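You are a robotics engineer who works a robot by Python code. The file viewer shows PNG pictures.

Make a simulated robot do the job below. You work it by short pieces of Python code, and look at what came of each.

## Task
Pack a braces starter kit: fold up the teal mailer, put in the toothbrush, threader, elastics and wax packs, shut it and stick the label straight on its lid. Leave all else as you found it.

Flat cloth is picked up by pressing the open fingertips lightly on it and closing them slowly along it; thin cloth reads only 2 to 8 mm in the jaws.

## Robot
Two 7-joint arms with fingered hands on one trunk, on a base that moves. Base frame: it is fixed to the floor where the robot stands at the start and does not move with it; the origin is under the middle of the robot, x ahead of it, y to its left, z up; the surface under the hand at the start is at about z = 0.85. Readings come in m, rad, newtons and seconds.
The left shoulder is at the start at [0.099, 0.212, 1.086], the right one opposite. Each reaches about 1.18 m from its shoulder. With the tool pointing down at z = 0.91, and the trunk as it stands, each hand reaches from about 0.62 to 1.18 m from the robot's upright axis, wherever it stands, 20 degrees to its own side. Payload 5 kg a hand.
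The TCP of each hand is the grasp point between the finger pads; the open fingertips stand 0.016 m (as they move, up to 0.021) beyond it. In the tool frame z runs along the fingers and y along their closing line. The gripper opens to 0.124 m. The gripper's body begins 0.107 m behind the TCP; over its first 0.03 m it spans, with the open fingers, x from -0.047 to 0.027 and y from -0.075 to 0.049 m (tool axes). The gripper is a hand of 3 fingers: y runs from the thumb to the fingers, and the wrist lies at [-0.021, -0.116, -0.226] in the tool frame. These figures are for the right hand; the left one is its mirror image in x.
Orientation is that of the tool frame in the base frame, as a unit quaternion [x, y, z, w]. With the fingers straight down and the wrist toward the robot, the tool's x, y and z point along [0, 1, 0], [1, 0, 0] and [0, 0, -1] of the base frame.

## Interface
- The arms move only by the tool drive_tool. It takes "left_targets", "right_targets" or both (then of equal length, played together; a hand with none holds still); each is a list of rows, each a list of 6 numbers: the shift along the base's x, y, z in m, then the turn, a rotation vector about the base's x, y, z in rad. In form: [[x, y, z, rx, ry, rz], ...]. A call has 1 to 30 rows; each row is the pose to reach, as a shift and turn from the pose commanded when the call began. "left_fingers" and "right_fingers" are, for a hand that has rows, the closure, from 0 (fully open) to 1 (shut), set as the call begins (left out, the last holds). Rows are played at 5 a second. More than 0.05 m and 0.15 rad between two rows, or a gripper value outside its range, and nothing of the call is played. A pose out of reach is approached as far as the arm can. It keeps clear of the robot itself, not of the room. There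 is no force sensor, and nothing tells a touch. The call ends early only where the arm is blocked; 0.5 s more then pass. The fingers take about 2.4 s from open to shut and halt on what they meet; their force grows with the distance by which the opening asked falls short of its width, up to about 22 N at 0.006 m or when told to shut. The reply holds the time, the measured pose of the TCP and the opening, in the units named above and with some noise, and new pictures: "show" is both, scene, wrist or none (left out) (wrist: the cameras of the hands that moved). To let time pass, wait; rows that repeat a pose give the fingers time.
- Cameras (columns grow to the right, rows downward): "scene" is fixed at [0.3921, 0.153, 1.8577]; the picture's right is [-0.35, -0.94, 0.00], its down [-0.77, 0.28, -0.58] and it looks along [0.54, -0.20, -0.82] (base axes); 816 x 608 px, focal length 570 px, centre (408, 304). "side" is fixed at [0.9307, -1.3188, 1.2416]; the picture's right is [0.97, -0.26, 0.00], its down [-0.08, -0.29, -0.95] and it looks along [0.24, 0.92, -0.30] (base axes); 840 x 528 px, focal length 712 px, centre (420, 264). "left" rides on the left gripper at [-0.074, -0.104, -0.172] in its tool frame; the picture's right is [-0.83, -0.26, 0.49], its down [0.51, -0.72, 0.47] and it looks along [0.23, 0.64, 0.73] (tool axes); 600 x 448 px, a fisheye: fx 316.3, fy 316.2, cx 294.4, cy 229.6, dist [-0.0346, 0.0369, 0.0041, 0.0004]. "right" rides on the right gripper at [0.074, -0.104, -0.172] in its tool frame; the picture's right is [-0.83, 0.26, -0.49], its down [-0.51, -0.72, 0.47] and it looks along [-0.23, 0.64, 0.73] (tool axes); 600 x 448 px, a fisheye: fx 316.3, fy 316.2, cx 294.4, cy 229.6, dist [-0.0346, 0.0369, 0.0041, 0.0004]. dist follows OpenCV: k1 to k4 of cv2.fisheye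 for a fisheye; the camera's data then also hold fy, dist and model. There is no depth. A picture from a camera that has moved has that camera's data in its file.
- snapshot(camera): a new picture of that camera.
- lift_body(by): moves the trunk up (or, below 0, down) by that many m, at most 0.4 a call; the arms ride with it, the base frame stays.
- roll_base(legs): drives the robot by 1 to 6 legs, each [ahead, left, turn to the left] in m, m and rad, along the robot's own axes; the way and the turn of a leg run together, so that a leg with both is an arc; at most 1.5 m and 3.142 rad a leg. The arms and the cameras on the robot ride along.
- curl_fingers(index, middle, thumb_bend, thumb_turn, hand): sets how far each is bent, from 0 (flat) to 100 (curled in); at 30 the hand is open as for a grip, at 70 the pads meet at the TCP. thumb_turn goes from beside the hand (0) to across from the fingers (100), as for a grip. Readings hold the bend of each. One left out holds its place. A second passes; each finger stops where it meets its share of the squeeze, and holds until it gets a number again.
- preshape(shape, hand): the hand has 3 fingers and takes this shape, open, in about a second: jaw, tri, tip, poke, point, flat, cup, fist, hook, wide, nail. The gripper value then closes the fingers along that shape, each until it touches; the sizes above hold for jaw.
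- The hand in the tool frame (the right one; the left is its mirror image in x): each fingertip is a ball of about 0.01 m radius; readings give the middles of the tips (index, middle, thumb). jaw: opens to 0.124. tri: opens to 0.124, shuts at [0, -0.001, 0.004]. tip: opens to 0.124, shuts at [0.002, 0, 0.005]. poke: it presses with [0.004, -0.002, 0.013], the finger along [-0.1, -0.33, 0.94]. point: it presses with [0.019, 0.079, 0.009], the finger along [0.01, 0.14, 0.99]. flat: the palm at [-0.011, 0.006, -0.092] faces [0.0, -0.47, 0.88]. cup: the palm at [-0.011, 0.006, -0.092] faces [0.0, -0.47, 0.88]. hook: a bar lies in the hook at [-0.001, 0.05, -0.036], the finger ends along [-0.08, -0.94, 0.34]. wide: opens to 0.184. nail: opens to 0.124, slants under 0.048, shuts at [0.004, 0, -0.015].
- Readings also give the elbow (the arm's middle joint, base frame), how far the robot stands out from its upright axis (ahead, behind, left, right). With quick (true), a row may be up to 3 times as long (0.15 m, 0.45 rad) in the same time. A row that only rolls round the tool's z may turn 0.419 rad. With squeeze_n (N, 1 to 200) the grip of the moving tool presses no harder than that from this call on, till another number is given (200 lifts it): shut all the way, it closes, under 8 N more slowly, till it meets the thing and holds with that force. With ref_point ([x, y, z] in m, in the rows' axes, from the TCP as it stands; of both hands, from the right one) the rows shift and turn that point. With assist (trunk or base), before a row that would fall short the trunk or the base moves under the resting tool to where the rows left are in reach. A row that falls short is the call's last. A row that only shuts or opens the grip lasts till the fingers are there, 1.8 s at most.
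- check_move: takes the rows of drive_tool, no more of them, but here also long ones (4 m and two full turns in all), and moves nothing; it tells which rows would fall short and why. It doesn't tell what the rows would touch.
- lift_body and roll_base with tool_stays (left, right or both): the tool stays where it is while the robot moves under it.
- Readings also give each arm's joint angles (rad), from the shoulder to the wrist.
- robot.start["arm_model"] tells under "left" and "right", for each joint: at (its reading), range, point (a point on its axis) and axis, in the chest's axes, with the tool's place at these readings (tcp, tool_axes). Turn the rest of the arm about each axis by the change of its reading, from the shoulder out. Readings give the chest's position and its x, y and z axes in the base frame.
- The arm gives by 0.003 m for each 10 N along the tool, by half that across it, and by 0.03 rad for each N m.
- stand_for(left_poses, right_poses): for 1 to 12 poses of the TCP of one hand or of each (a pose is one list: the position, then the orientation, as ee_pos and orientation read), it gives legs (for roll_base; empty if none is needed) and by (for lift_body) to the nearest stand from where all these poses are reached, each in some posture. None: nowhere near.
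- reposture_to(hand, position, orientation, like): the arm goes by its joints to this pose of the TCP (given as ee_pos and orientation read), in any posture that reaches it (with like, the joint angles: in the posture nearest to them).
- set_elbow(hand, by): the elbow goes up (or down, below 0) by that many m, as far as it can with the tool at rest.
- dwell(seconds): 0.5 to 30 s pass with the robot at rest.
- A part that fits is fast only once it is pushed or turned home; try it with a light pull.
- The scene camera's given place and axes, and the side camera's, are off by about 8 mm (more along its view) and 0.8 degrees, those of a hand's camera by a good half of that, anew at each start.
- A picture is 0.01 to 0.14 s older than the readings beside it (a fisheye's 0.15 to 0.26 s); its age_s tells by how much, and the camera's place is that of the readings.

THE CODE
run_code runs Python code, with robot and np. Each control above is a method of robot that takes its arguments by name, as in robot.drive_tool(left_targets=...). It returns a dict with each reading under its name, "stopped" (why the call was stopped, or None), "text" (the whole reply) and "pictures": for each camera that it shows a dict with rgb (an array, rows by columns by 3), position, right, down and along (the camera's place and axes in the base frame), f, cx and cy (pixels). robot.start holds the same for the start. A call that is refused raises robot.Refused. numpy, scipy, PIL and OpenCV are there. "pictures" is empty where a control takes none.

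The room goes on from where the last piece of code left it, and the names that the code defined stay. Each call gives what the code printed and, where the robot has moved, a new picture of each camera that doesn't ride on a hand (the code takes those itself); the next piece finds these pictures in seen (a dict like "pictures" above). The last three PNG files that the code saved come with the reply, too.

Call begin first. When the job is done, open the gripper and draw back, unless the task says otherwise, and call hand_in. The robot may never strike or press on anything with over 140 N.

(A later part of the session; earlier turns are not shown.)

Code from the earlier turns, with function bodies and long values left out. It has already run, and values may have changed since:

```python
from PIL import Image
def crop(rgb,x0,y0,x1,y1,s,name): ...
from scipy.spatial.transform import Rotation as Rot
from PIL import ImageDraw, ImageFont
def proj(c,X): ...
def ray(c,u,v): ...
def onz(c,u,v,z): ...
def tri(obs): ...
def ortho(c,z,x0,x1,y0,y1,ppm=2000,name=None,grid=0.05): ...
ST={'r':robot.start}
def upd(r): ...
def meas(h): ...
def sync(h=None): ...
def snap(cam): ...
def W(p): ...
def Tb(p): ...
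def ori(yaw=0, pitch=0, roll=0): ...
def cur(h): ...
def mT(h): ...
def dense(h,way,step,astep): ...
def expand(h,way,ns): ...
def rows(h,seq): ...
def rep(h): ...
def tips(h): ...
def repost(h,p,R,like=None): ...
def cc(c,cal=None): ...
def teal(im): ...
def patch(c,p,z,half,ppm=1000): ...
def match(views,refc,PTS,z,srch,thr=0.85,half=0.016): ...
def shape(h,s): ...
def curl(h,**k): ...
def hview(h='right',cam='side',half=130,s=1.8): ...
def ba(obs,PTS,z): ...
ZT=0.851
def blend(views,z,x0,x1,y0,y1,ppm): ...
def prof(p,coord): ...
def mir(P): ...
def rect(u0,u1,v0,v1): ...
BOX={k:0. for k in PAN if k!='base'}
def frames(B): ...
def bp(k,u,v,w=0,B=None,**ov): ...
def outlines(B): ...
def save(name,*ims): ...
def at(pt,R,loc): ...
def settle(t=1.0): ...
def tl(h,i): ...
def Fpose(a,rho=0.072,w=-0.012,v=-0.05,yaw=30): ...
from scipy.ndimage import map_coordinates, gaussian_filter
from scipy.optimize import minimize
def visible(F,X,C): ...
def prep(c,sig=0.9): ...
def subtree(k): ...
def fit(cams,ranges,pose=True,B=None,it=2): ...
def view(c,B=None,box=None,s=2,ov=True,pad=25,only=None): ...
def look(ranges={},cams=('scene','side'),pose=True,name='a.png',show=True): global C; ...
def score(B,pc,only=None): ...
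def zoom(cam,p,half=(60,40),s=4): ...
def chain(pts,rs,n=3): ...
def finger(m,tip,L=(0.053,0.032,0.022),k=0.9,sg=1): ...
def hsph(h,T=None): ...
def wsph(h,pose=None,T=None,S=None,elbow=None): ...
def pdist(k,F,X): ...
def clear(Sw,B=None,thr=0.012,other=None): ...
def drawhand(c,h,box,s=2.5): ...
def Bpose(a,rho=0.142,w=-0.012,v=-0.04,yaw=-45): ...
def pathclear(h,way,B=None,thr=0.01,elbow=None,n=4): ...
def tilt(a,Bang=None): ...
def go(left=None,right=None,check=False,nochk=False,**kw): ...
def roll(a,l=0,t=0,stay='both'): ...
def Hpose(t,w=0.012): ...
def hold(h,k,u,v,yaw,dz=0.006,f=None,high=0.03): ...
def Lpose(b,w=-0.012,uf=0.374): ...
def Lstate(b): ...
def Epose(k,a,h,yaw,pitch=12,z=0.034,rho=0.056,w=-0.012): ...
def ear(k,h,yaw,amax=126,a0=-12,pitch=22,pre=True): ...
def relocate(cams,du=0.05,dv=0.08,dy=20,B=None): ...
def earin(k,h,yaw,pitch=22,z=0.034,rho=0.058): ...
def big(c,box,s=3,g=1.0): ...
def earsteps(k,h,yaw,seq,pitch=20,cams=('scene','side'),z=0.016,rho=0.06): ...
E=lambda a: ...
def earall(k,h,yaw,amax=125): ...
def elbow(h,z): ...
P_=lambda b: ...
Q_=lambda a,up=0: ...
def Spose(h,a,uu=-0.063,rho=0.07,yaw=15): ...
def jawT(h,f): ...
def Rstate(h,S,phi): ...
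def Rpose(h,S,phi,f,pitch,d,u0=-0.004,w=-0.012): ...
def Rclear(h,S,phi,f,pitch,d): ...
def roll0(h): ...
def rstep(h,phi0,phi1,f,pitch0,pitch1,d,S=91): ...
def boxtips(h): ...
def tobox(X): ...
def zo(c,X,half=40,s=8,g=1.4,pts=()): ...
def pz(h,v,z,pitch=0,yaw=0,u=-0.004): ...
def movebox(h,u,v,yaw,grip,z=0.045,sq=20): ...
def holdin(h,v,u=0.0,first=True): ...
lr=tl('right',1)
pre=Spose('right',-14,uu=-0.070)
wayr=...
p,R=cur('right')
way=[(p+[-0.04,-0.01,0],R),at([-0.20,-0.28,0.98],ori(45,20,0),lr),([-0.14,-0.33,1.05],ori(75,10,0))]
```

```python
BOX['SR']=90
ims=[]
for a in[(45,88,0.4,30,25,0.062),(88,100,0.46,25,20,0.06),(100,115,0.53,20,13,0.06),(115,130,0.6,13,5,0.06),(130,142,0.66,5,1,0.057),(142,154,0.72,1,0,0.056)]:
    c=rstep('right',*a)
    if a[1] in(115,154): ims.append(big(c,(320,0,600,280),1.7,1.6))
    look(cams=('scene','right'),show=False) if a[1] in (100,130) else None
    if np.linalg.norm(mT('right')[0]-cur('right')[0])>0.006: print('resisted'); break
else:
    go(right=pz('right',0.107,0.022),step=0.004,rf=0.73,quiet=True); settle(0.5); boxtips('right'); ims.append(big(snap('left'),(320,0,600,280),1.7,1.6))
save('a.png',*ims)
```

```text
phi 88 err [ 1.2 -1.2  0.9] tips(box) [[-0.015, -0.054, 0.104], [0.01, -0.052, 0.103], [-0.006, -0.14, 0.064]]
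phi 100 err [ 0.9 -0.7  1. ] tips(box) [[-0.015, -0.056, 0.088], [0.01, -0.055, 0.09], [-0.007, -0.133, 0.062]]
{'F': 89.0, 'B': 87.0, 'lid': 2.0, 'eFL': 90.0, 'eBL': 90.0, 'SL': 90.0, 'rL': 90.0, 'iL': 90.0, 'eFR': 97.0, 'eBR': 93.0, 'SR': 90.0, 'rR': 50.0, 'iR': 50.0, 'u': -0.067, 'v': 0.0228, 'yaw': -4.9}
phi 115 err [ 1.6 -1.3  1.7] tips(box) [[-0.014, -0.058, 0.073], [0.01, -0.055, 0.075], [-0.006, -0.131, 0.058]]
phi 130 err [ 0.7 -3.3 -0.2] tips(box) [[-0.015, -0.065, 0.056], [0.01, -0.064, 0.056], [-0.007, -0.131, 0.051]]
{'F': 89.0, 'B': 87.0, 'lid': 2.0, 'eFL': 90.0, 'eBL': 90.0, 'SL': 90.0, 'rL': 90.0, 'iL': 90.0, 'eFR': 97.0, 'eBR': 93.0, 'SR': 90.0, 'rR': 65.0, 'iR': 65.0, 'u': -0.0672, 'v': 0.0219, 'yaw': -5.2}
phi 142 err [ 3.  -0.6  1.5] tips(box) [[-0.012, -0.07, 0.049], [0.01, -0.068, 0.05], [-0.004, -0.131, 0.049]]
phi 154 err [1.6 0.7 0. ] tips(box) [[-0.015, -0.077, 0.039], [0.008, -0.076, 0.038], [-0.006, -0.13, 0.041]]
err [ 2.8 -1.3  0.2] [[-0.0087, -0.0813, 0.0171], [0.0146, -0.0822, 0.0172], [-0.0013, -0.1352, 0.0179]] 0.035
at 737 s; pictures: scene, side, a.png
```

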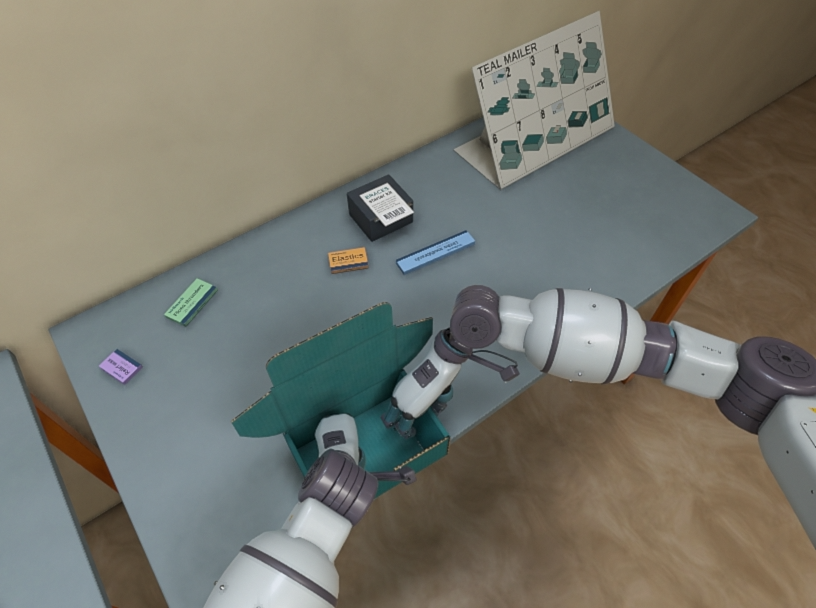

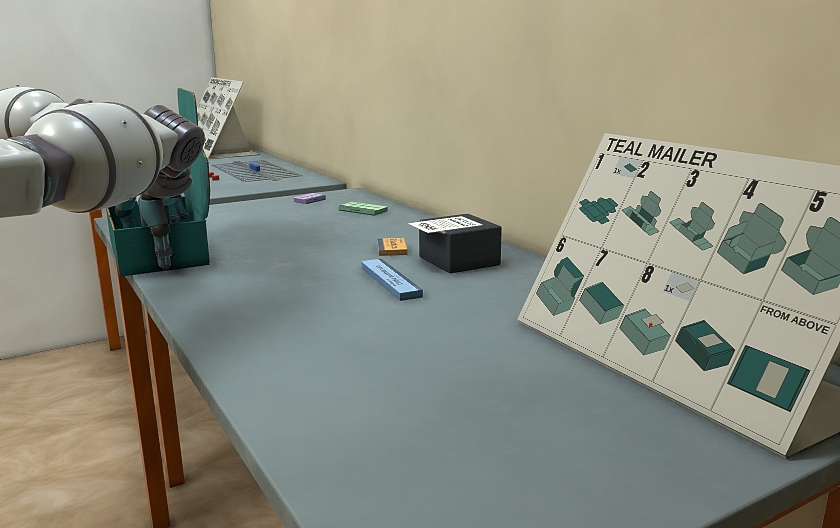

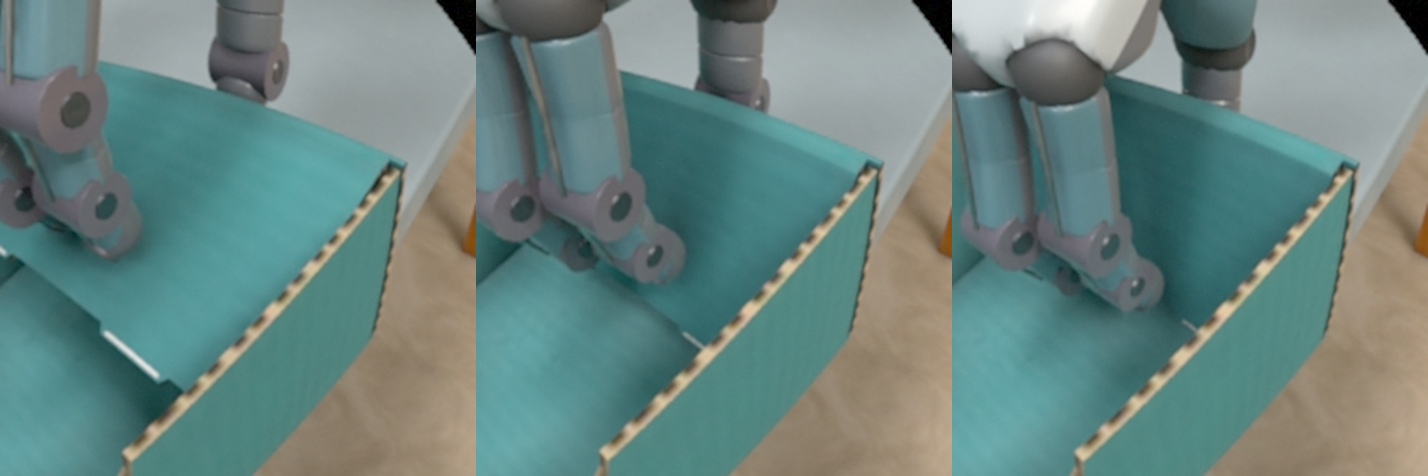

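```python
go(right=pz('right',0.113,0.022),rf=1.0,step=0.002,quiet=True); settle(2); boxtips('right')
for a in[(0.114,0.025,0,0),(0.114,0.025,-5,0),(0.114,0.024,5,0),(0.115,0.023,0,4),(0.115,0.023,0,-4),(0.116,0.022,0,0)]:
    go(right=pz('right',*a),step=0.002,astep=0.03,rf=1.0,quiet=True); settle(0.7); boxtips('right')
save('a.png',big(snap('left'),(340,60,600,280),2.5,1.6)); look(show=False)
```

```text
err [ 2.  -4.9 -0.1] [[-0.0106, -0.0959, 0.0176], [0.013, -0.0959, 0.0182], [-0.0027, -0.1291, 0.0205]] 0.023
err [ 1.4 -5.5 -2.6] [[-0.0112, -0.0994, 0.0179], [0.0129, -0.0983, 0.0191], [-0.0025, -0.1293, 0.0206]] 0.0195
err [ 3.2 -5.9 -1.9] [[-0.0079, -0.1035, 0.0193], [0.0149, -0.1027, 0.0189], [-0.0013, -0.128, 0.0213]] 0.0158
err [ 3.3 -5.5 -0.7] [[-0.008, -0.1022, 0.0201], [0.0149, -0.102, 0.0202], [-0.0013, -0.1271, 0.0201]] 0.0124
err [ 3.7 -4.4  0.5] [[-0.0083, -0.1031, 0.0191], [0.0141, -0.1012, 0.019], [-0.001, -0.1269, 0.0216]] 0.0123
err [ 1.8 -3.4  0.9] [[-0.0088, -0.1022, 0.0206], [0.0138, -0.1011, 0.0199], [-0.0029, -0.1262, 0.0212]] 0.0124
err [ 1.9 -2.6  1.8] [[-0.0099, -0.1019, 0.0195], [0.0131, -0.1014, 0.0193], [-0.0023, -0.1265, 0.021]] 0.0123
{'F': 89.0, 'B': 87.0, 'lid': 2.0, 'eFL': 90.0, 'eBL': 90.0, 'SL': 90.0, 'rL': 90.0, 'iL': 90.0, 'eFR': 97.0, 'eBR': 93.0, 'SR': 90.0, 'rR': 77.0, 'iR': 77.0, 'u': -0.0664, 'v': 0.0253, 'yaw': -4.9}
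at 751 s; pictures: scene, side, a.png
```

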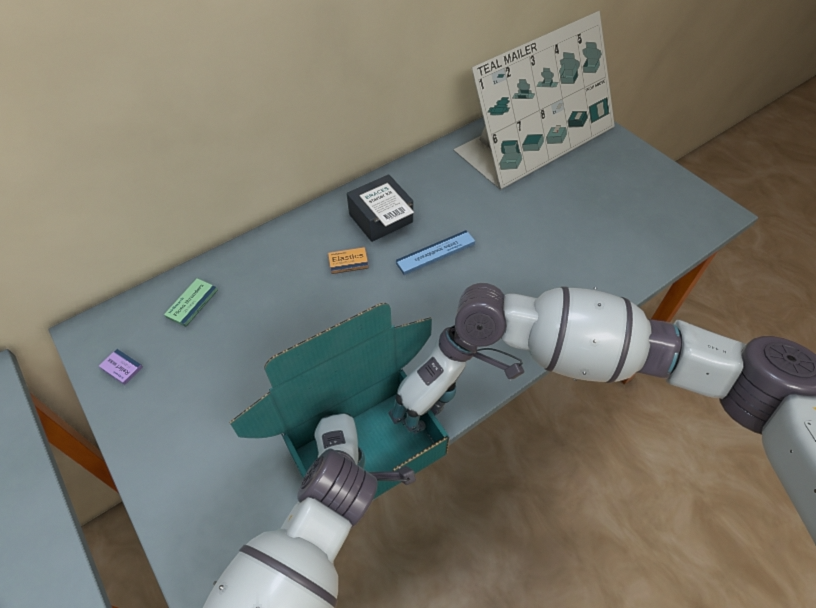

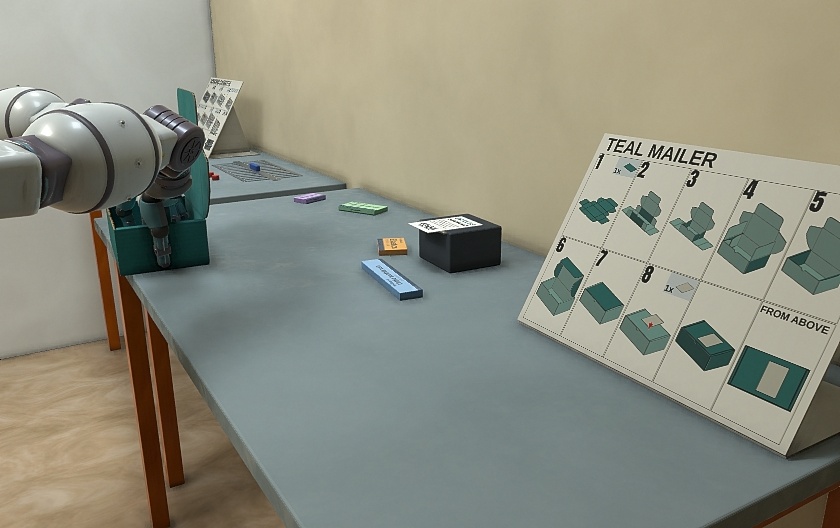

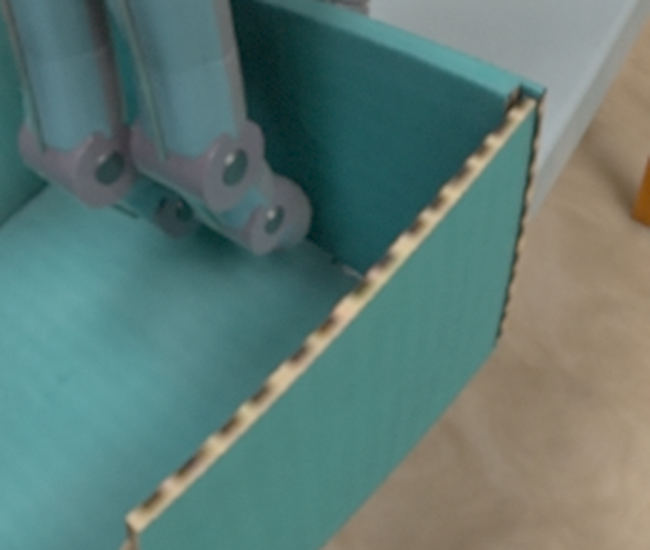

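```python
go(right=pz('right',0.113,0.024),rf=0.7,step=0.003,quiet=True); settle(1.0)
go(right=pz('right',0.113,0.13),step=0.02,quiet=True); settle(0.5)
BOX.update(rR=90,iR=90,eFR=90,eBR=90)
look({'SR':(80,95),'F':(84,95),'B':(82,93)},cams=('scene','side','left','right'),show=False)
def avg(cam,n=4):
    cs=[snap(cam) for i in range(n)]; c=dict(cs[0]); c['rgb']=np.mean([x['rgb'] for x in cs],0).astype(np.uint8); return c
pts=[(bp('base',u,v,0.0015),col) for v,col in((-0.1135,(255,0,0)),(-0.10,(255,255,0))) for u in(-0.02,0.0,0.02,0.07)]
save('a.png',zo(avg('left'),bp('base',0.0,-0.11,0.01),half=80,s=4,g=1.9,pts=pts))
p,R=cur('left'); go(left=[(p+[0,0,0.03],None),(p+[-0.008,0,0.13],None),([-0.10,0.28,1.03],ori(-50,10,0))],step=0.02,quiet=True)
movebox('right',0.0,0.0,2.5,lambda z:pz('right',0.117,z,u=0.0))
go(right=([-0.08,-0.28,1.03],ori(50,10,0)),quiet=True)
look({'F':(84,95),'B':(82,93),'lid':(-5,8)},cams=('scene','side','left','right'),show=False)
save('b.png',ortho(cc(avg('scene')),ZT+0.018,0.15,0.55,-0.55,0.45,1500,None,0.05))
```

```text
{'F': 89.0, 'B': 87.0, 'lid': 2.0, 'eFL': 90.0, 'eBL': 90.0, 'SL': 90.0, 'rL': 90.0, 'iL': 90.0, 'eFR': 90.0, 'eBR': 90.0, 'SR': 91.0, 'rR': 90.0, 'iR': 90.0, 'u': -0.0658, 'v': 0.0246, 'yaw': -5.0}
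left crop origin (np.int64(366), np.int64(60)) scale 4
gap 0.0068
right at [ 0.0052 -0.1171  0.8979] err mm [ 0.1 -0.2 -0.1] rot err deg [ 0.3  0.3 -0.2] J [ 1.74  0.57 -1.21  1.12  1.85 -1.35 -1.18]
{'F': 89.0, 'B': 84.0, 'lid': 7.0, 'eFL': 90.0, 'eBL': 90.0, 'SL': 90.0, 'rL': 90.0, 'iL': 90.0, 'eFR': 90.0, 'eBR': 90.0, 'SR': 91.0, 'rR': 90.0, 'iR': 90.0, 'u': -0.0049, 'v': -0.0019, 'yaw': 4.6}
at 776 s; pictures: scene, side, a.png, b.png
```

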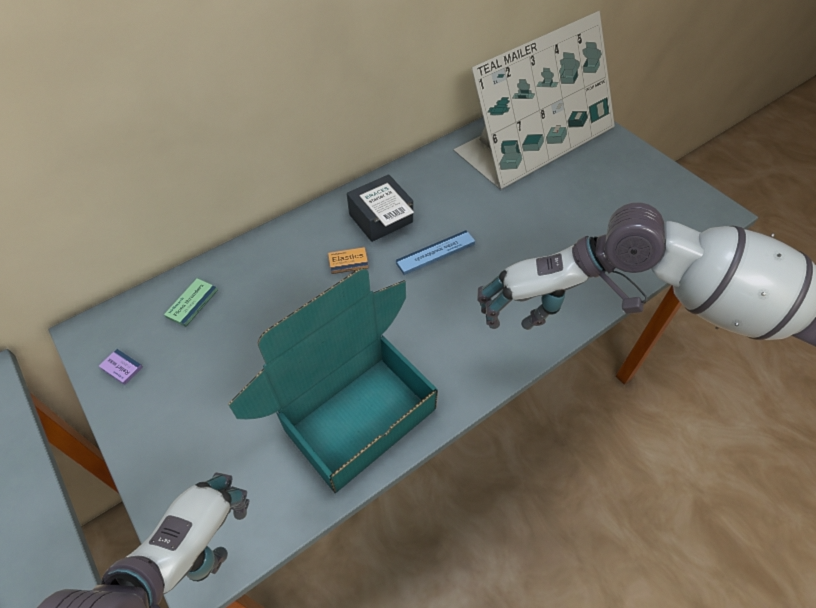

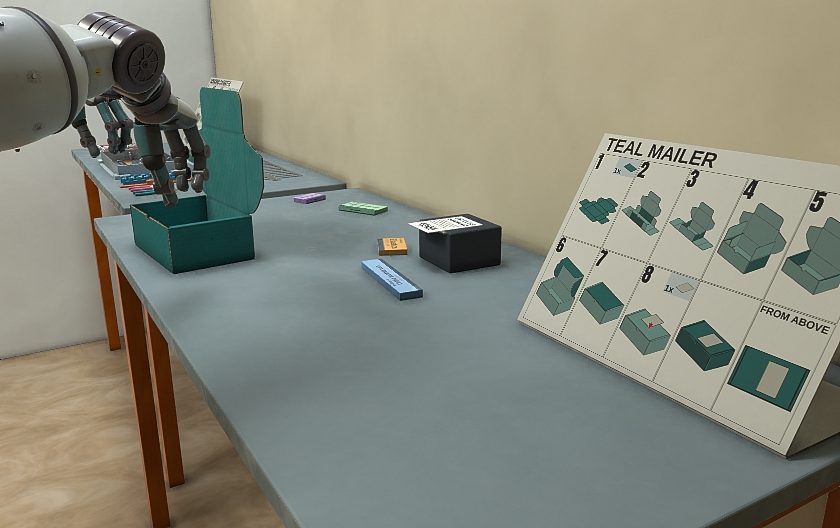

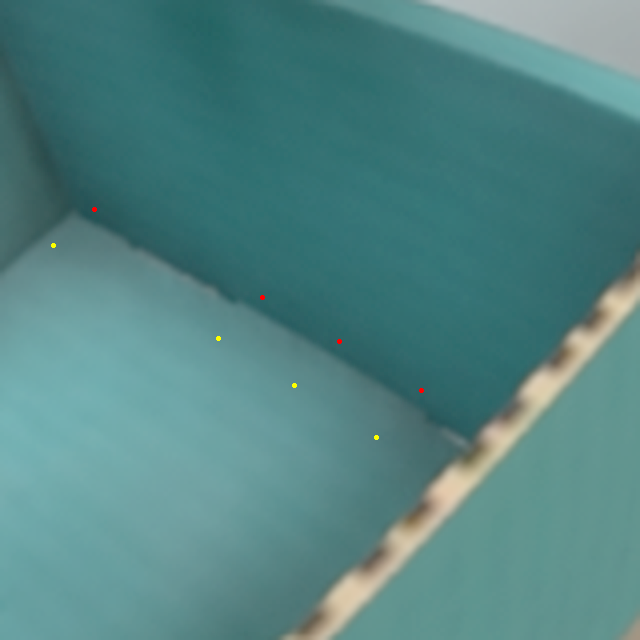

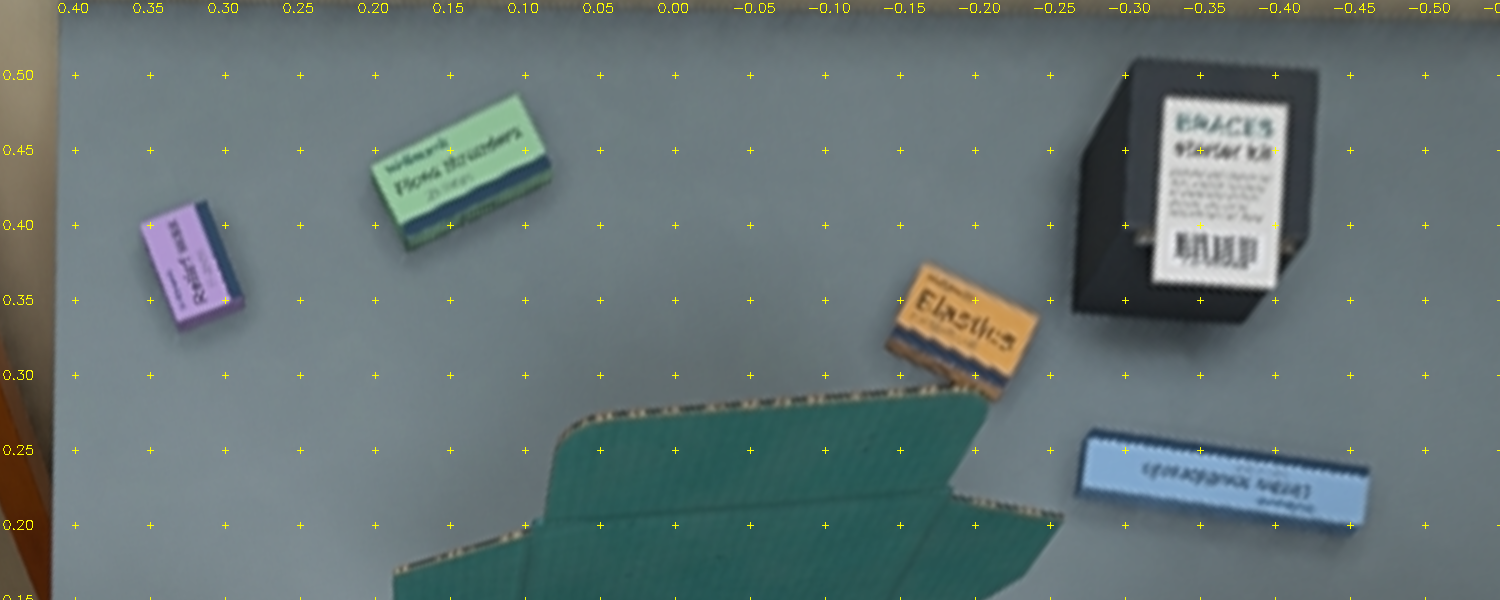

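```python
BOX.update(B=88,lid=2,SR=90)
look({'B':(85,93)},show=False)
go(left=([-0.08,0.31,1.04],ori(-20,10,0)),right=([-0.08,-0.34,1.04],ori(20,10,0)),lf=0.0,rf=0.0,quiet=True)
roll(0.20,stay=None); print(ST['r']['stands out'],Tb(ST['r']['chest position']))
PV=[avg('scene',3),avg('side',3)]
for pl_,pr_ in((([0.27,0.36,1.0],ori(-15,10,0)),([0.16,-0.44,1.0],ori(0,10,0))),(([0.30,0.33,0.98],ori(-45,10,0)),([0.25,-0.36,1.02],ori(10,10,0)))):
    go(left=pl_,right=pr_); settle(0.7); PV+=[avg('left',2),avg('right',2)]
    print(clear(wsph('left'),thr=0.04),clear(wsph('right'),thr=0.04))
Image.fromarray(np.vstack([np.hstack([PV[2]['rgb'],PV[3]['rgb']]),np.hstack([PV[4]['rgb'],PV[5]['rgb']])])).save('a.png')
```

```text
{'F': 89.0, 'B': 88.0, 'lid': 2.0, 'eFL': 90.0, 'eBL': 90.0, 'SL': 90.0, 'rL': 90.0, 'iL': 90.0, 'eFR': 90.0, 'eBR': 90.0, 'SR': 90.0, 'rR': 90.0, 'iR': 90.0, 'u': -0.0036, 'v': 0.0007, 'yaw': 4.4}
robot at [-0.6553  0.0348] -0.2842239412061259
[0.865, 0.261, 0.722, 0.741] [-0.5992  0.0345  1.2429]
left at [0.2713 0.3588 1.0017] err mm [ 1.3 -1.2  1.7] rot err deg [ 0.1  0.2 -0. ] J [ 1.78  0.92 -1.22  1.47  1.16 -0.89  0.33]
right at [ 0.1594 -0.4387  0.9992] err mm [-0.6  1.3 -0.8] rot err deg [-0.  -0.   0.1] J [ 1.67  1.24 -1.16  1.72  1.04 -0.91  0.58]
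 
left at [0.3015 0.3313 0.9798] err mm [ 1.5  1.3 -0.2] rot err deg [0.2 0.  0.1] J [ 1.76  0.77 -1.13  1.14  1.69 -0.97 -0.58]
right at [ 0.2492 -0.3599  1.0224] err mm [-0.8  0.1  2.4] rot err deg [0.2 0.2 0. ] J [ 1.77  1.   -1.17  1.5   1.17 -0.93  0.34]
at 787 s; pictures: scene, side, a.png
```

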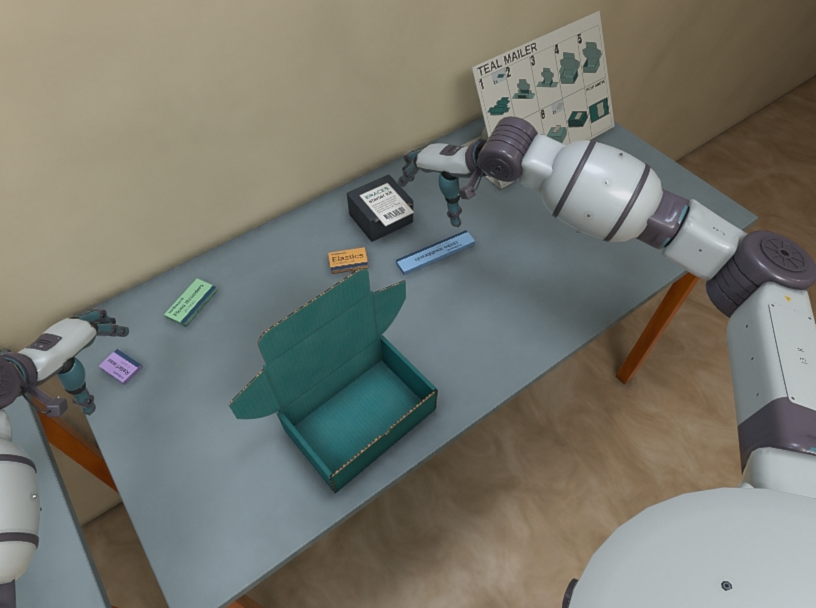

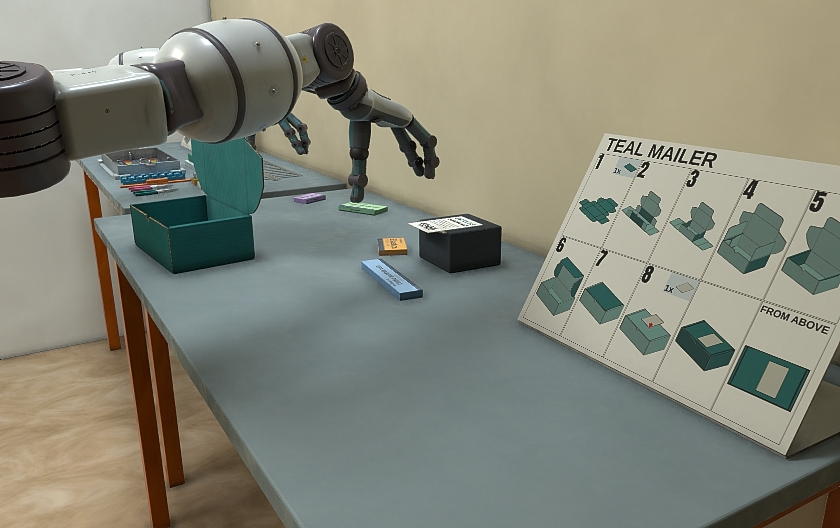

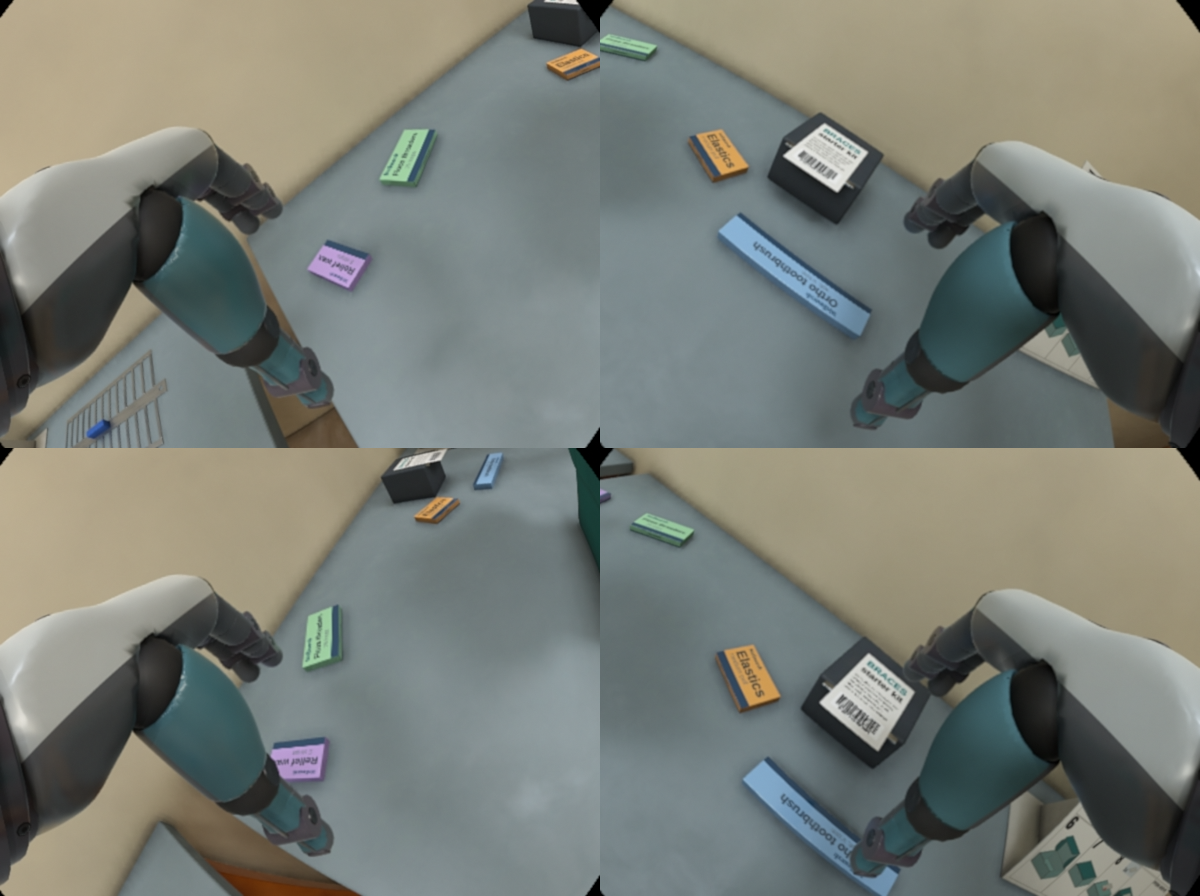

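```python
def cub(x,z0=None):
    u,v,yaw,L,Wd,H=x; z0=ZT if z0 is None else z0; R=Rot.from_euler('z',yaw,degrees=True)
    c=np.array([[L/2,Wd/2],[-L/2,Wd/2],[-L/2,-Wd/2],[L/2,-Wd/2]]); top=R.apply(np.c_[c,np.zeros(4)])+[u,v,z0+H]; bot=top-[0,0,H]
    return top,bot
def cubedges(x,cpos,z0=None):
    top,bot=cub(x,z0); E=[]; fv=[]
    for i in range(4):
        j=(i+1)%4; E.append((top[i],top[j])); m=(top[i]+top[j])/2; fv.append((m-top.mean(0))@(cpos-m)>0)
        if fv[-1]: E.append((bot[i],bot[j]))
    for i in range(4):
        if fv[i] or fv[i-1]: E.append((top[i],bot[i]))
    return E
def prep3(c,sig):
    f=np.log(c['rgb'].astype(np.float32)+12); ch=[f.mean(-1),(f[...,1]-f[...,0])*1.5,(f[...,2]-f[...,1])*1.5]
    return cc(c),[(gaussian_filter(x,sig,order=(0,1))*sig,gaussian_filter(x,sig,order=(1,0))*sig) for x in ch]
def escore(E,c,G):
    t=np.linspace(0.08,0.92,10)[:,None]; s=0
    A=np.concatenate([a+(b-a)*t for a,b in E]); T=np.concatenate([np.tile((b-a)*0.01,(10,1)) for a,b in E]); w=np.linalg.norm(T,axis=1)
    uv=proj(c,A); d=proj(c,A+T)-uv; d/=np.linalg.norm(d,axis=1)[:,None]+1e-9; e=0
    for gx,gy in G:
        a=map_coordinates(gx,[uv[:,1],uv[:,0]],order=1); b=map_coordinates(gy,[uv[:,1],uv[:,0]],order=1); e=e+np.abs(-a*d[:,1]+b*d[:,0])
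    return (np.tanh(e/0.3)*w).sum()/w.sum()
def fitcub(x,views,z0=None,free=6):
    x=np.array(x,float); sc=np.array([0.002,0.002,1.5,0.002,0.002,0.002])
    for sig in(1.8,0.9):
        pc=[prep3(c,sig) for c in views]; full=lambda y:x+np.r_[y,np.zeros(6-free)]*sc
        f=lambda y:-sum(escore(cubedges(full(y),c['position'],z0),c,G) for c,G in pc)
        x=full(minimize(f,np.zeros(free),method='Nelder-Mead',options=dict(initial_simplex=np.vstack([np.zeros(free),np.eye(free)]),xatol=0.03,fatol=1e-4,maxfev=900)).x)
    return x
def showcub(x,c,half=75,s=2.2,z0=None):
    k=cc(c); u,v=proj(k,cub(x,z0)[0].mean(0)).astype(int); box=(u-half,v-half,u+half,v+half); im=Image.fromarray(big(c,box,s)); d=ImageDraw.Draw(im)
    for a,b in cubedges(x,k['position'],z0):
        for q in (proj(k,np.linspace(a,b,9))-box[:2]+0.5)*s: d.rectangle((q[0]-0.5,q[1]-0.5,q[0]+0.5,q[1]+0.5),fill=(255,0,0))
    return np.array(im)
PK={'tooth':fitcub([0.236,-0.367,82,0.187,0.038,0.016],[PV[0],PV[1],PV[3]]),
    'thread':fitcub([0.441,0.142,-63.6,0.108,0.052,0.015],[PV[0],PV[1],PV[2],PV[4]]),
    'elast':fitcub([0.333,-0.193,66,0.082,0.055,0.017],[PV[0],PV[1],PV[3],PV[5]]),
    'wax':fitcub([0.377,0.323,20,0.070,0.047,0.013],[PV[0],PV[1],PV[2]])}
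for k_,v_ in PK.items(): print(k_,v_)
save('a.png',showcub(PK['tooth'],PV[3],88,2),showcub(PK['thread'],PV[2],50,3.5),showcub(PK['elast'],PV[3],50,3.5),showcub(PK['wax'],PV[2],50,3.5))
```

```text
tooth [ 0.2356 -0.3695 81.9716  0.188   0.0394  0.0141]
thread [  0.4441   0.1426 -63.6259   0.109    0.0541   0.0133]
elast [ 0.337  -0.1962 63.9832  0.0849  0.0539  0.0122]
wax [ 0.3819  0.3231 21.2717  0.07    0.047   0.0117]
at 787 s; pictures: a.png
```

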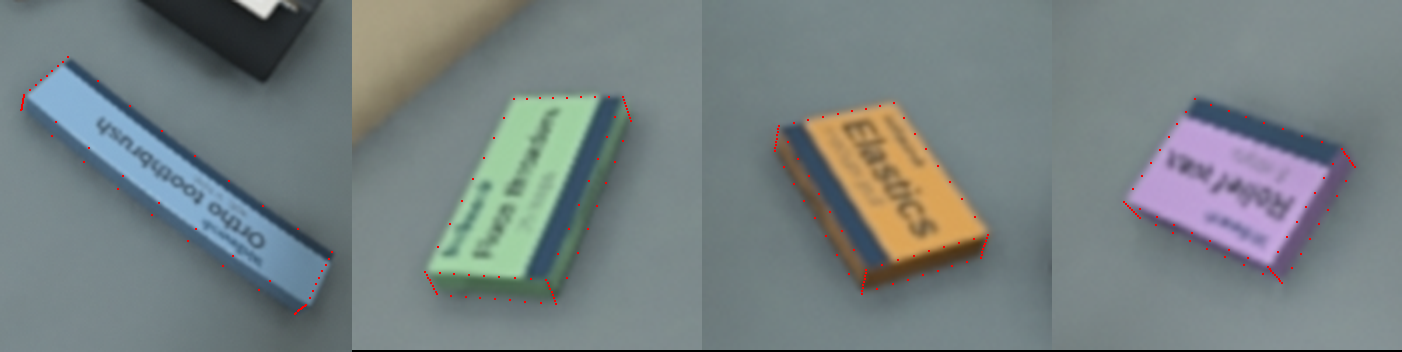

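```python
def pick(h,x,yaw,width,sq=12,zg=0.8662,margin=0.028,off=0.0):
    R=ori(yaw,0.5,0); f=float(np.clip(1-(width+margin)/0.124,0,1)); s=1 if h=='right' else -1
    p=np.array([x[0],x[1],zg])+R.apply([s*0.002+off,0,0])*[1,1,0]
    go(**{h:[(p+[0,0,0.09],R),(p+[0,0,0.03],R)],h[0]+'f':f},step=0.025,quiet=True); settle(0.8)
    e=mT(h)[0]-cur(h)[0]; print('err above',np.round(e*1000,1))
    go(**{h:(p,R)},step=0.006,quiet=True); settle(0.6); print('tips',tips(h).round(4).tolist())
    go(**{h:(p,R),h[0]+'f':1.0},squeeze_n=sq,quiet=True); settle(0.8); print('gap',ST['r'][h+'_finger_gap'],'tips',tips(h).round(4).tolist())
    go(**{h:(p+[0,0,0.04],R)},step=0.008,quiet=True); settle(0.4); print('gap',ST['r'][h+'_finger_gap'])
    return p,R
go(left=([0.20,0.36,1.02],ori(-20,10,0)),quiet=True)
pick('right',PK['tooth'],PK['tooth'][2]-90,0.039)
save('a.png',snap('right')['rgb'],zoom('side',mT('right')[0],(110,75),3))
```

```text
err above [-0.3 -1.6 -0.6]
tips [[0.2781, -0.3632, 0.8615], [0.2751, -0.3884, 0.862], [0.1915, -0.3592, 0.8623]]
gap 0.0325 tips [[0.2594, -0.3609, 0.8614], [0.2563, -0.3847, 0.8615], [0.2042, -0.3614, 0.8618]]
Traceback (most recent call last):
  File "code77", line 12, in <module>
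    pick('right',PK['tooth'],PK['tooth'][2]-90,0.039)
    ~~~~^^^^^^^^^^^^^^^^^^^^^^^^^^^^^^^^^^^^^^^^^^^^^
  File "code77", line 9, in pick
    go(**{h:(p+[0,0,0.04],R)},step=0.008,quiet=True); settle(0.4); print('gap',ST['r'][h+'_finger_gap'])
                                                      ~~~~~~^^^^^
  File "code14", line 3, in settle
    def settle(t=1.0): return upd(robot.dwell(seconds=t))
                                  ~~~~~~~~~~~^^^^^^^^^^^
Refused: 0.4 is not a number from 0.5 to 30
at 800 s; pictures: scene, side
```

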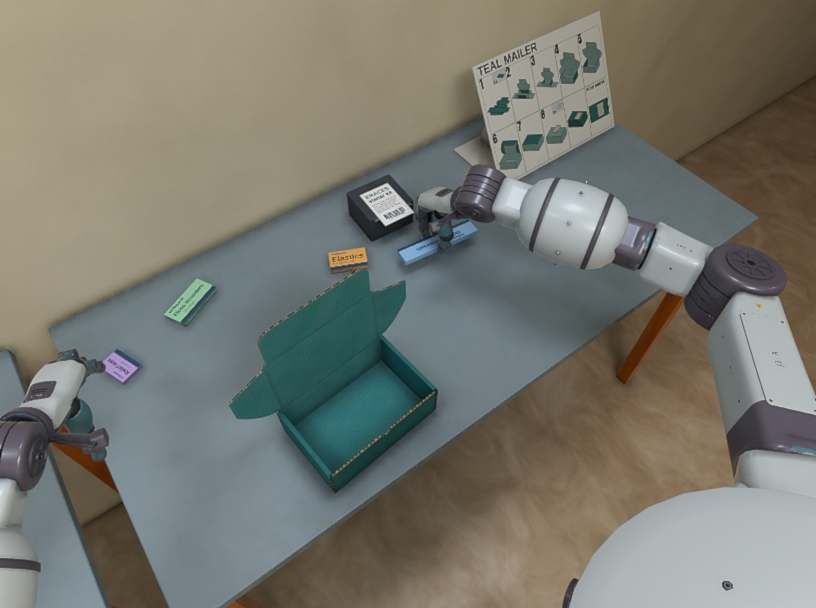

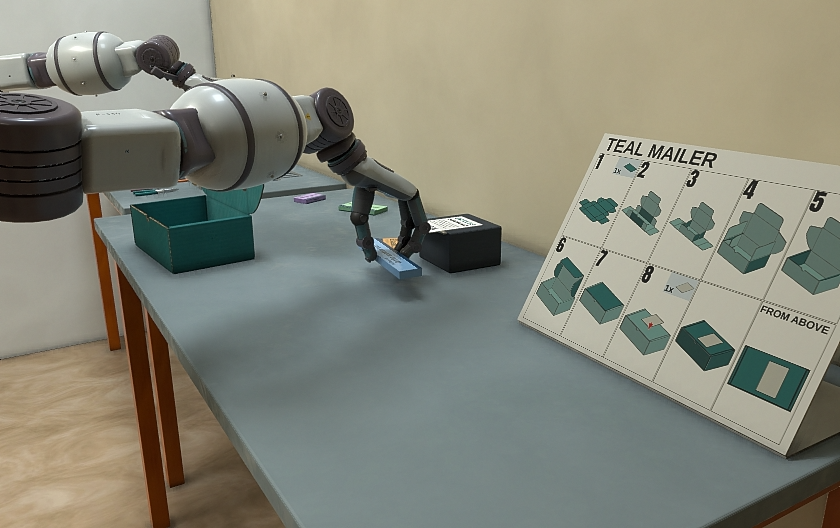

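```python
def settle(t=1.0): return upd(robot.dwell(seconds=max(0.5,t)))
settle(0.5); print(ST['r']['right_finger_gap'],tips('right'))
cs=[avg('scene',2),avg('side',2),avg('right',2)]
x=PK['tooth'].copy(); x[0]-=0.004
x=fitcub(x,cs,z0=ZT+0.04,free=3); print(x,mT('right')[0])
save('a.png',showcub(x,cs[0],60,3.5,ZT+0.04),showcub(x,cs[1],60,3.5,ZT+0.04),showcub(x,cs[2],150,1.4,ZT+0.04))
```

```text
0.0325 [[ 0.2601 -0.3624  0.9006]
 [ 0.257  -0.3862  0.9008]
 [ 0.2049 -0.3629  0.901 ]]
[ 0.2305 -0.3721 81.834   0.188   0.0394  0.0141] [ 0.2352 -0.3674  0.9055]
at 803 s; pictures: scene, side, a.png
```

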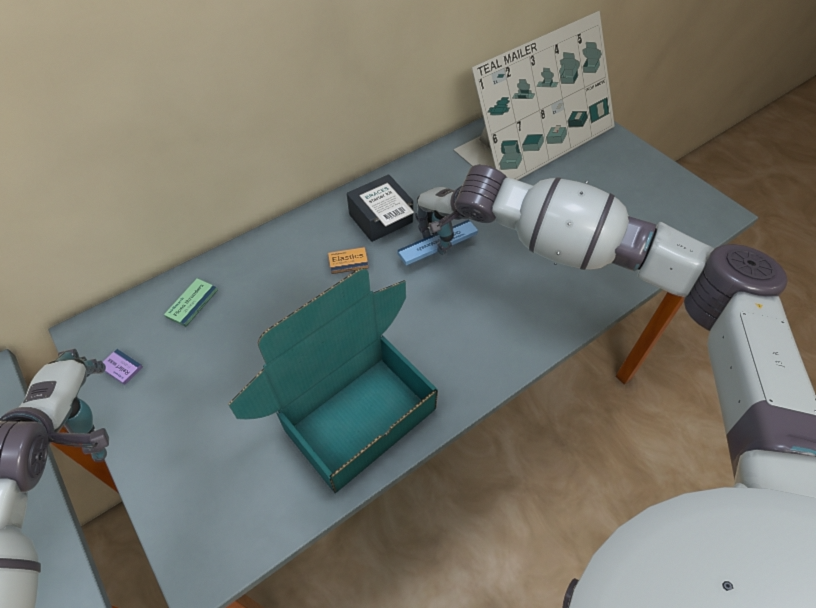

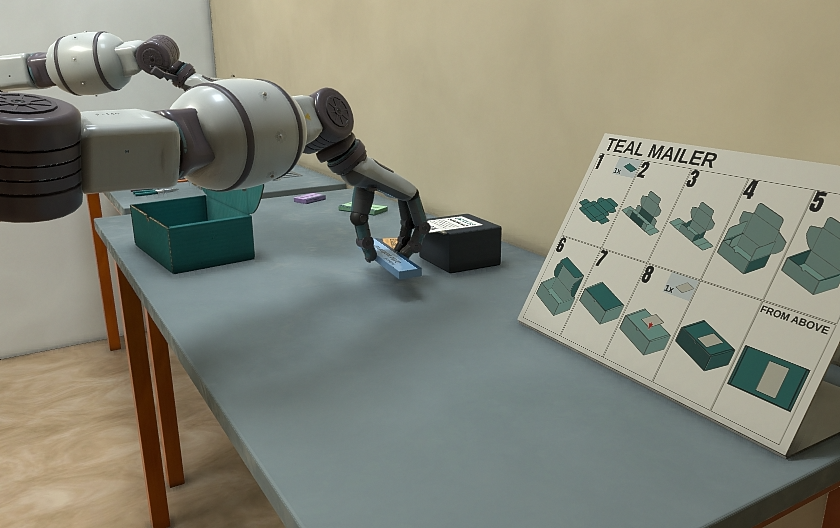

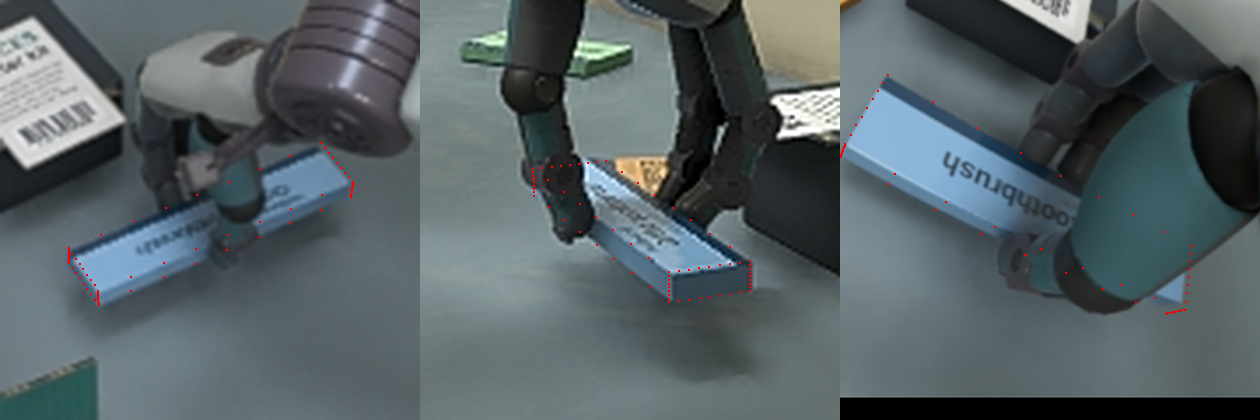

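```python
R=ori(BOX['yaw'],0.5,0); q=bp('base',-0.001,0.004); q[2]=0.8688
way=[([0.22,-0.367,0.985],None),([-0.04,-0.33,0.985],R),(q+[-0.035,0,0.117],R),(q+[-0.006,0,0.10],R)]
pathclear('right',way,thr=0.006)
go(right=way,step=0.02); settle(0.5); print(ST['r']['right_finger_gap'])
look(cams=('scene','side','right'),show=False)
q=bp('base',-0.001,0.004); q[2]=0.8688
pathclear('right',[(q+[-0.003,0,0.05],R),(q,R)],thr=0.002,n=2)
go(right=[(q+[-0.003,0,0.05],R),(q+[0,0,0.01],R)],step=0.008,quiet=True); go(right=(q,R),step=0.004); settle(0.5); boxtips('right')
go(right=(q,R),rf=0.62,squeeze_n=200,quiet=True); settle(0.8); boxtips('right')
go(right=[(q+[0,0,0.02],R),(q+[-0.005,0,0.06],R),(q+[-0.02,0,0.13],R)],step=0.012,quiet=True); settle(0.5)
look(cams=('scene','side','right'))
```

```text
right at [-0.0091  0.0049  0.9676] err mm [ 1.8  0.3 -1.2] rot err deg [-0.1  0.2 -0.1] J [ 1.74  0.68 -1.33  2.2   0.76 -1.6   1.32]
0.0325
{'F': 89.0, 'B': 88.0, 'lid': 2.0, 'eFL': 90.0, 'eBL': 90.0, 'SL': 90.0, 'rL': 90.0, 'iL': 90.0, 'eFR': 90.0, 'eBR': 90.0, 'SR': 90.0, 'rR': 90.0, 'iR': 90.0, 'u': -0.0044, 'v': -0.001, 'yaw': 4.6}
1 1 index-base:0 middle-base:1 thumb-base:2
right at [-0.0068  0.0032  0.8686] err mm [-1.2  0.3 -0.2] rot err deg [-0.   0.1 -0.1] J [ 1.62  0.69 -1.42  2.14  0.59 -1.48  1.34]
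err [-1.2  0.3 -0.2] [[0.0216, 0.0119, 0.0123], [0.0221, -0.0113, 0.012], [-0.0334, 0.0048, 0.0131]] 0.0326
err [-1.6  0.3 -0.2] [[0.0305, 0.0124, 0.0122], [0.0311, -0.0113, 0.012], [-0.0396, 0.0042, 0.0122]] 0.0492
{'F': 89.0, 'B': 88.0, 'lid': 2.0, 'eFL': 90.0, 'eBL': 90.0, 'SL': 90.0, 'rL': 90.0, 'iL': 90.0, 'eFR': 90.0, 'eBR': 90.0, 'SR': 90.0, 'rR': 90.0, 'iR': 90.0, 'u': -0.0033, 'v': -0.0001, 'yaw': 4.8}
at 828 s; pictures: scene, side, a.png
```

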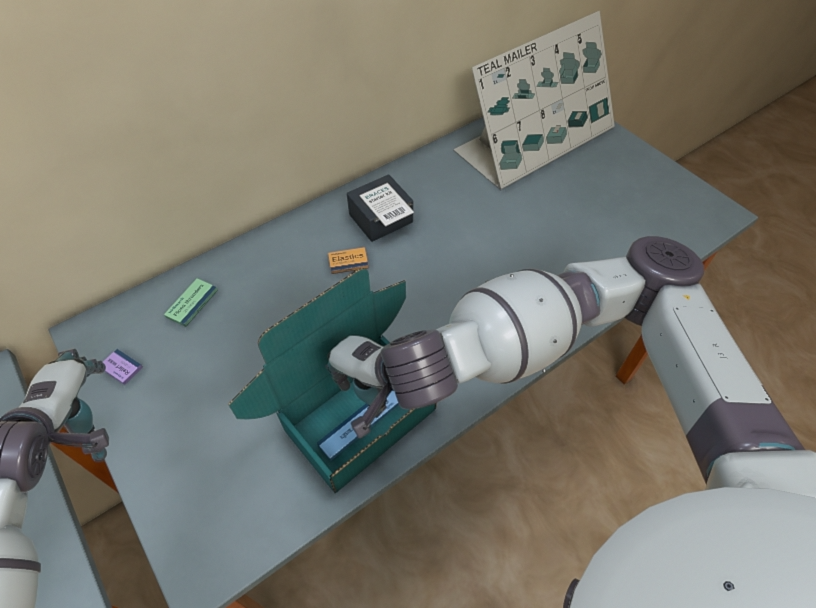

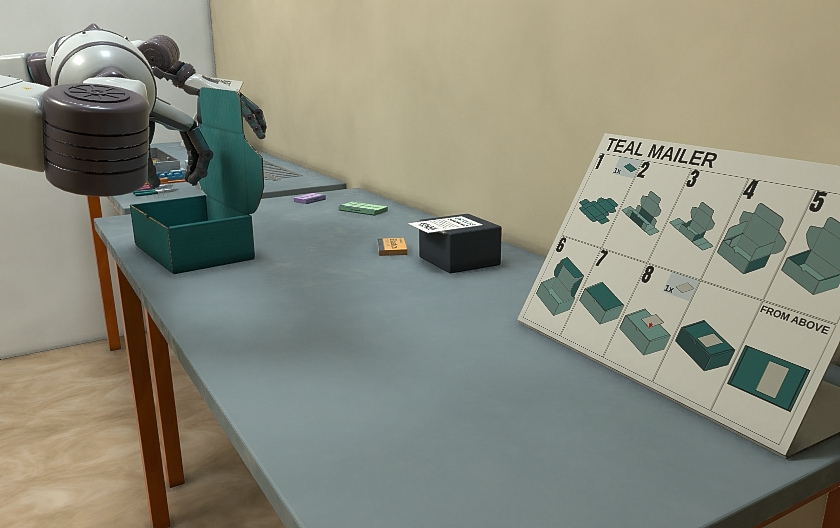

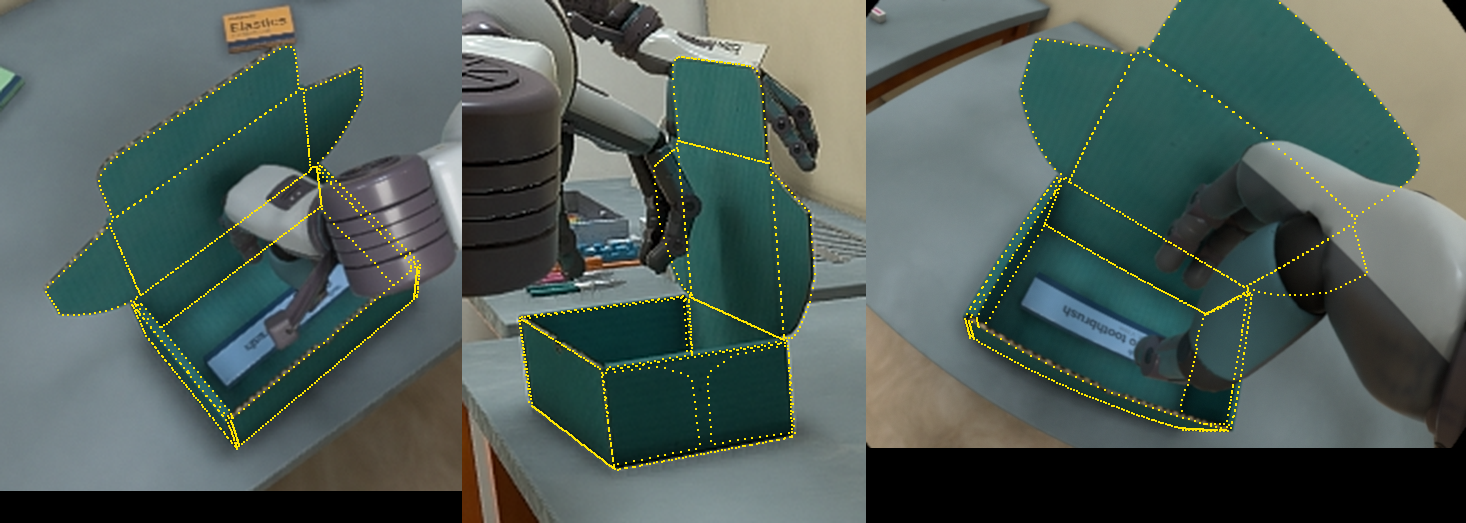

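```python
xt=fitcub([*bp('base',-0.005,0)[:2],BOX['yaw']+90,0.188,0.039,0.014],[C['scene'],C['right']],z0=ZT+0.0025,free=3); print(tobox([xt[0],xt[1],0.85]),xt[2]-BOX['yaw'])
def PP(u,roll,z=0.8688,yaw=93):
    q=bp('base',u,0.0); q[2]=z
    return (q,Rot.from_euler('z',BOX['yaw'],degrees=True)*Rot.from_euler('y',-roll,degrees=True)*ori(yaw,0.5,0))
go(right=[(cur('right')[0]+[-0.03,0,0.0],ori(50,0,0)),PP(-0.048,0,0.98)],rf=0.2,quiet=True); settle(0.5)
way=[PP(-0.050,-2,0.90),PP(-0.050,-2,0.8695),PP(-0.02,2,0.8695),PP(0.012,7,0.8695)]
pathclear('right',way,thr=0.004,n=2)
go(right=way[0],step=0.015,quiet=True); go(right=way[1],step=0.005); settle(0.5); boxtips('right')
go(right=way[2:],step=0.004); settle(0.5); boxtips('right')
go(right=[PP(-0.005,5,0.872),PP(-0.02,0,0.98)],step=0.015,quiet=True)
go(right=([-0.04,-0.30,1.02],ori(45,10,0)),quiet=True); settle(0.5)
look(cams=('scene','side','right'))
```

```text
[-0.005  -0.0018 -0.002 ] 90.66977407932374
0 1 index-F:2
1 0 index-F:2
1 1 index-F:1 middle-base:1 thumb-base:1 index-base:2 middle-TABLE:3 thumb-TABLE:3 index-TABLE:4
2 0 index-base:1 middle-base:1 thumb-base:1 index-TABLE:3 middle-TABLE:3 thumb-TABLE:3
2 1 index-base:1 thumb-base:1 middle-base:2 index-TABLE:3 thumb-TABLE:3 middle-TABLE:4
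3 0 index-base:0 thumb-base:1 index-TABLE:2 middle-base:2 thumb-TABLE:3
3 1 index-base:0 index-TABLE:2 thumb-base:2 middle-base:3 thumb-TABLE:4
right at [-0.051  -0.0019  0.8695] err mm [2.1 2.4 0. ] rot err deg [-0.4  0.4  0. ] J [ 1.61  0.76 -1.3   1.89  1.7  -1.13 -0.72]
err [1.9 2.4 0.3] [[-0.0604, 0.0609, 0.0131], [-0.035, 0.0612, 0.0122], [-0.0444, -0.0591, 0.0131]] 0.1002
right at [0.0079 0.0011 0.87  ] err mm [-0.7  0.2  0.5] rot err deg [-0.1  0.5 -0.1] J [ 1.62  0.74 -1.29  1.82  1.61 -1.07 -0.8 ]
err [-0.8  0.2  0.5] [[-0.0003, 0.059, 0.0117], [0.023, 0.0599, 0.0155], [0.0152, -0.0611, 0.0136]] 0.1002
{'F': 89.0, 'B': 88.0, 'lid': 2.0, 'eFL': 90.0, 'eBL': 90.0, 'SL': 90.0, 'rL': 90.0, 'iL': 90.0, 'eFR': 90.0, 'eBR': 90.0, 'SR': 90.0, 'rR': 90.0, 'iR': 90.0, 'u': -0.0033, 'v': 0.0008, 'yaw': 4.2}
at 850 s; pictures: scene, side, a.png
```

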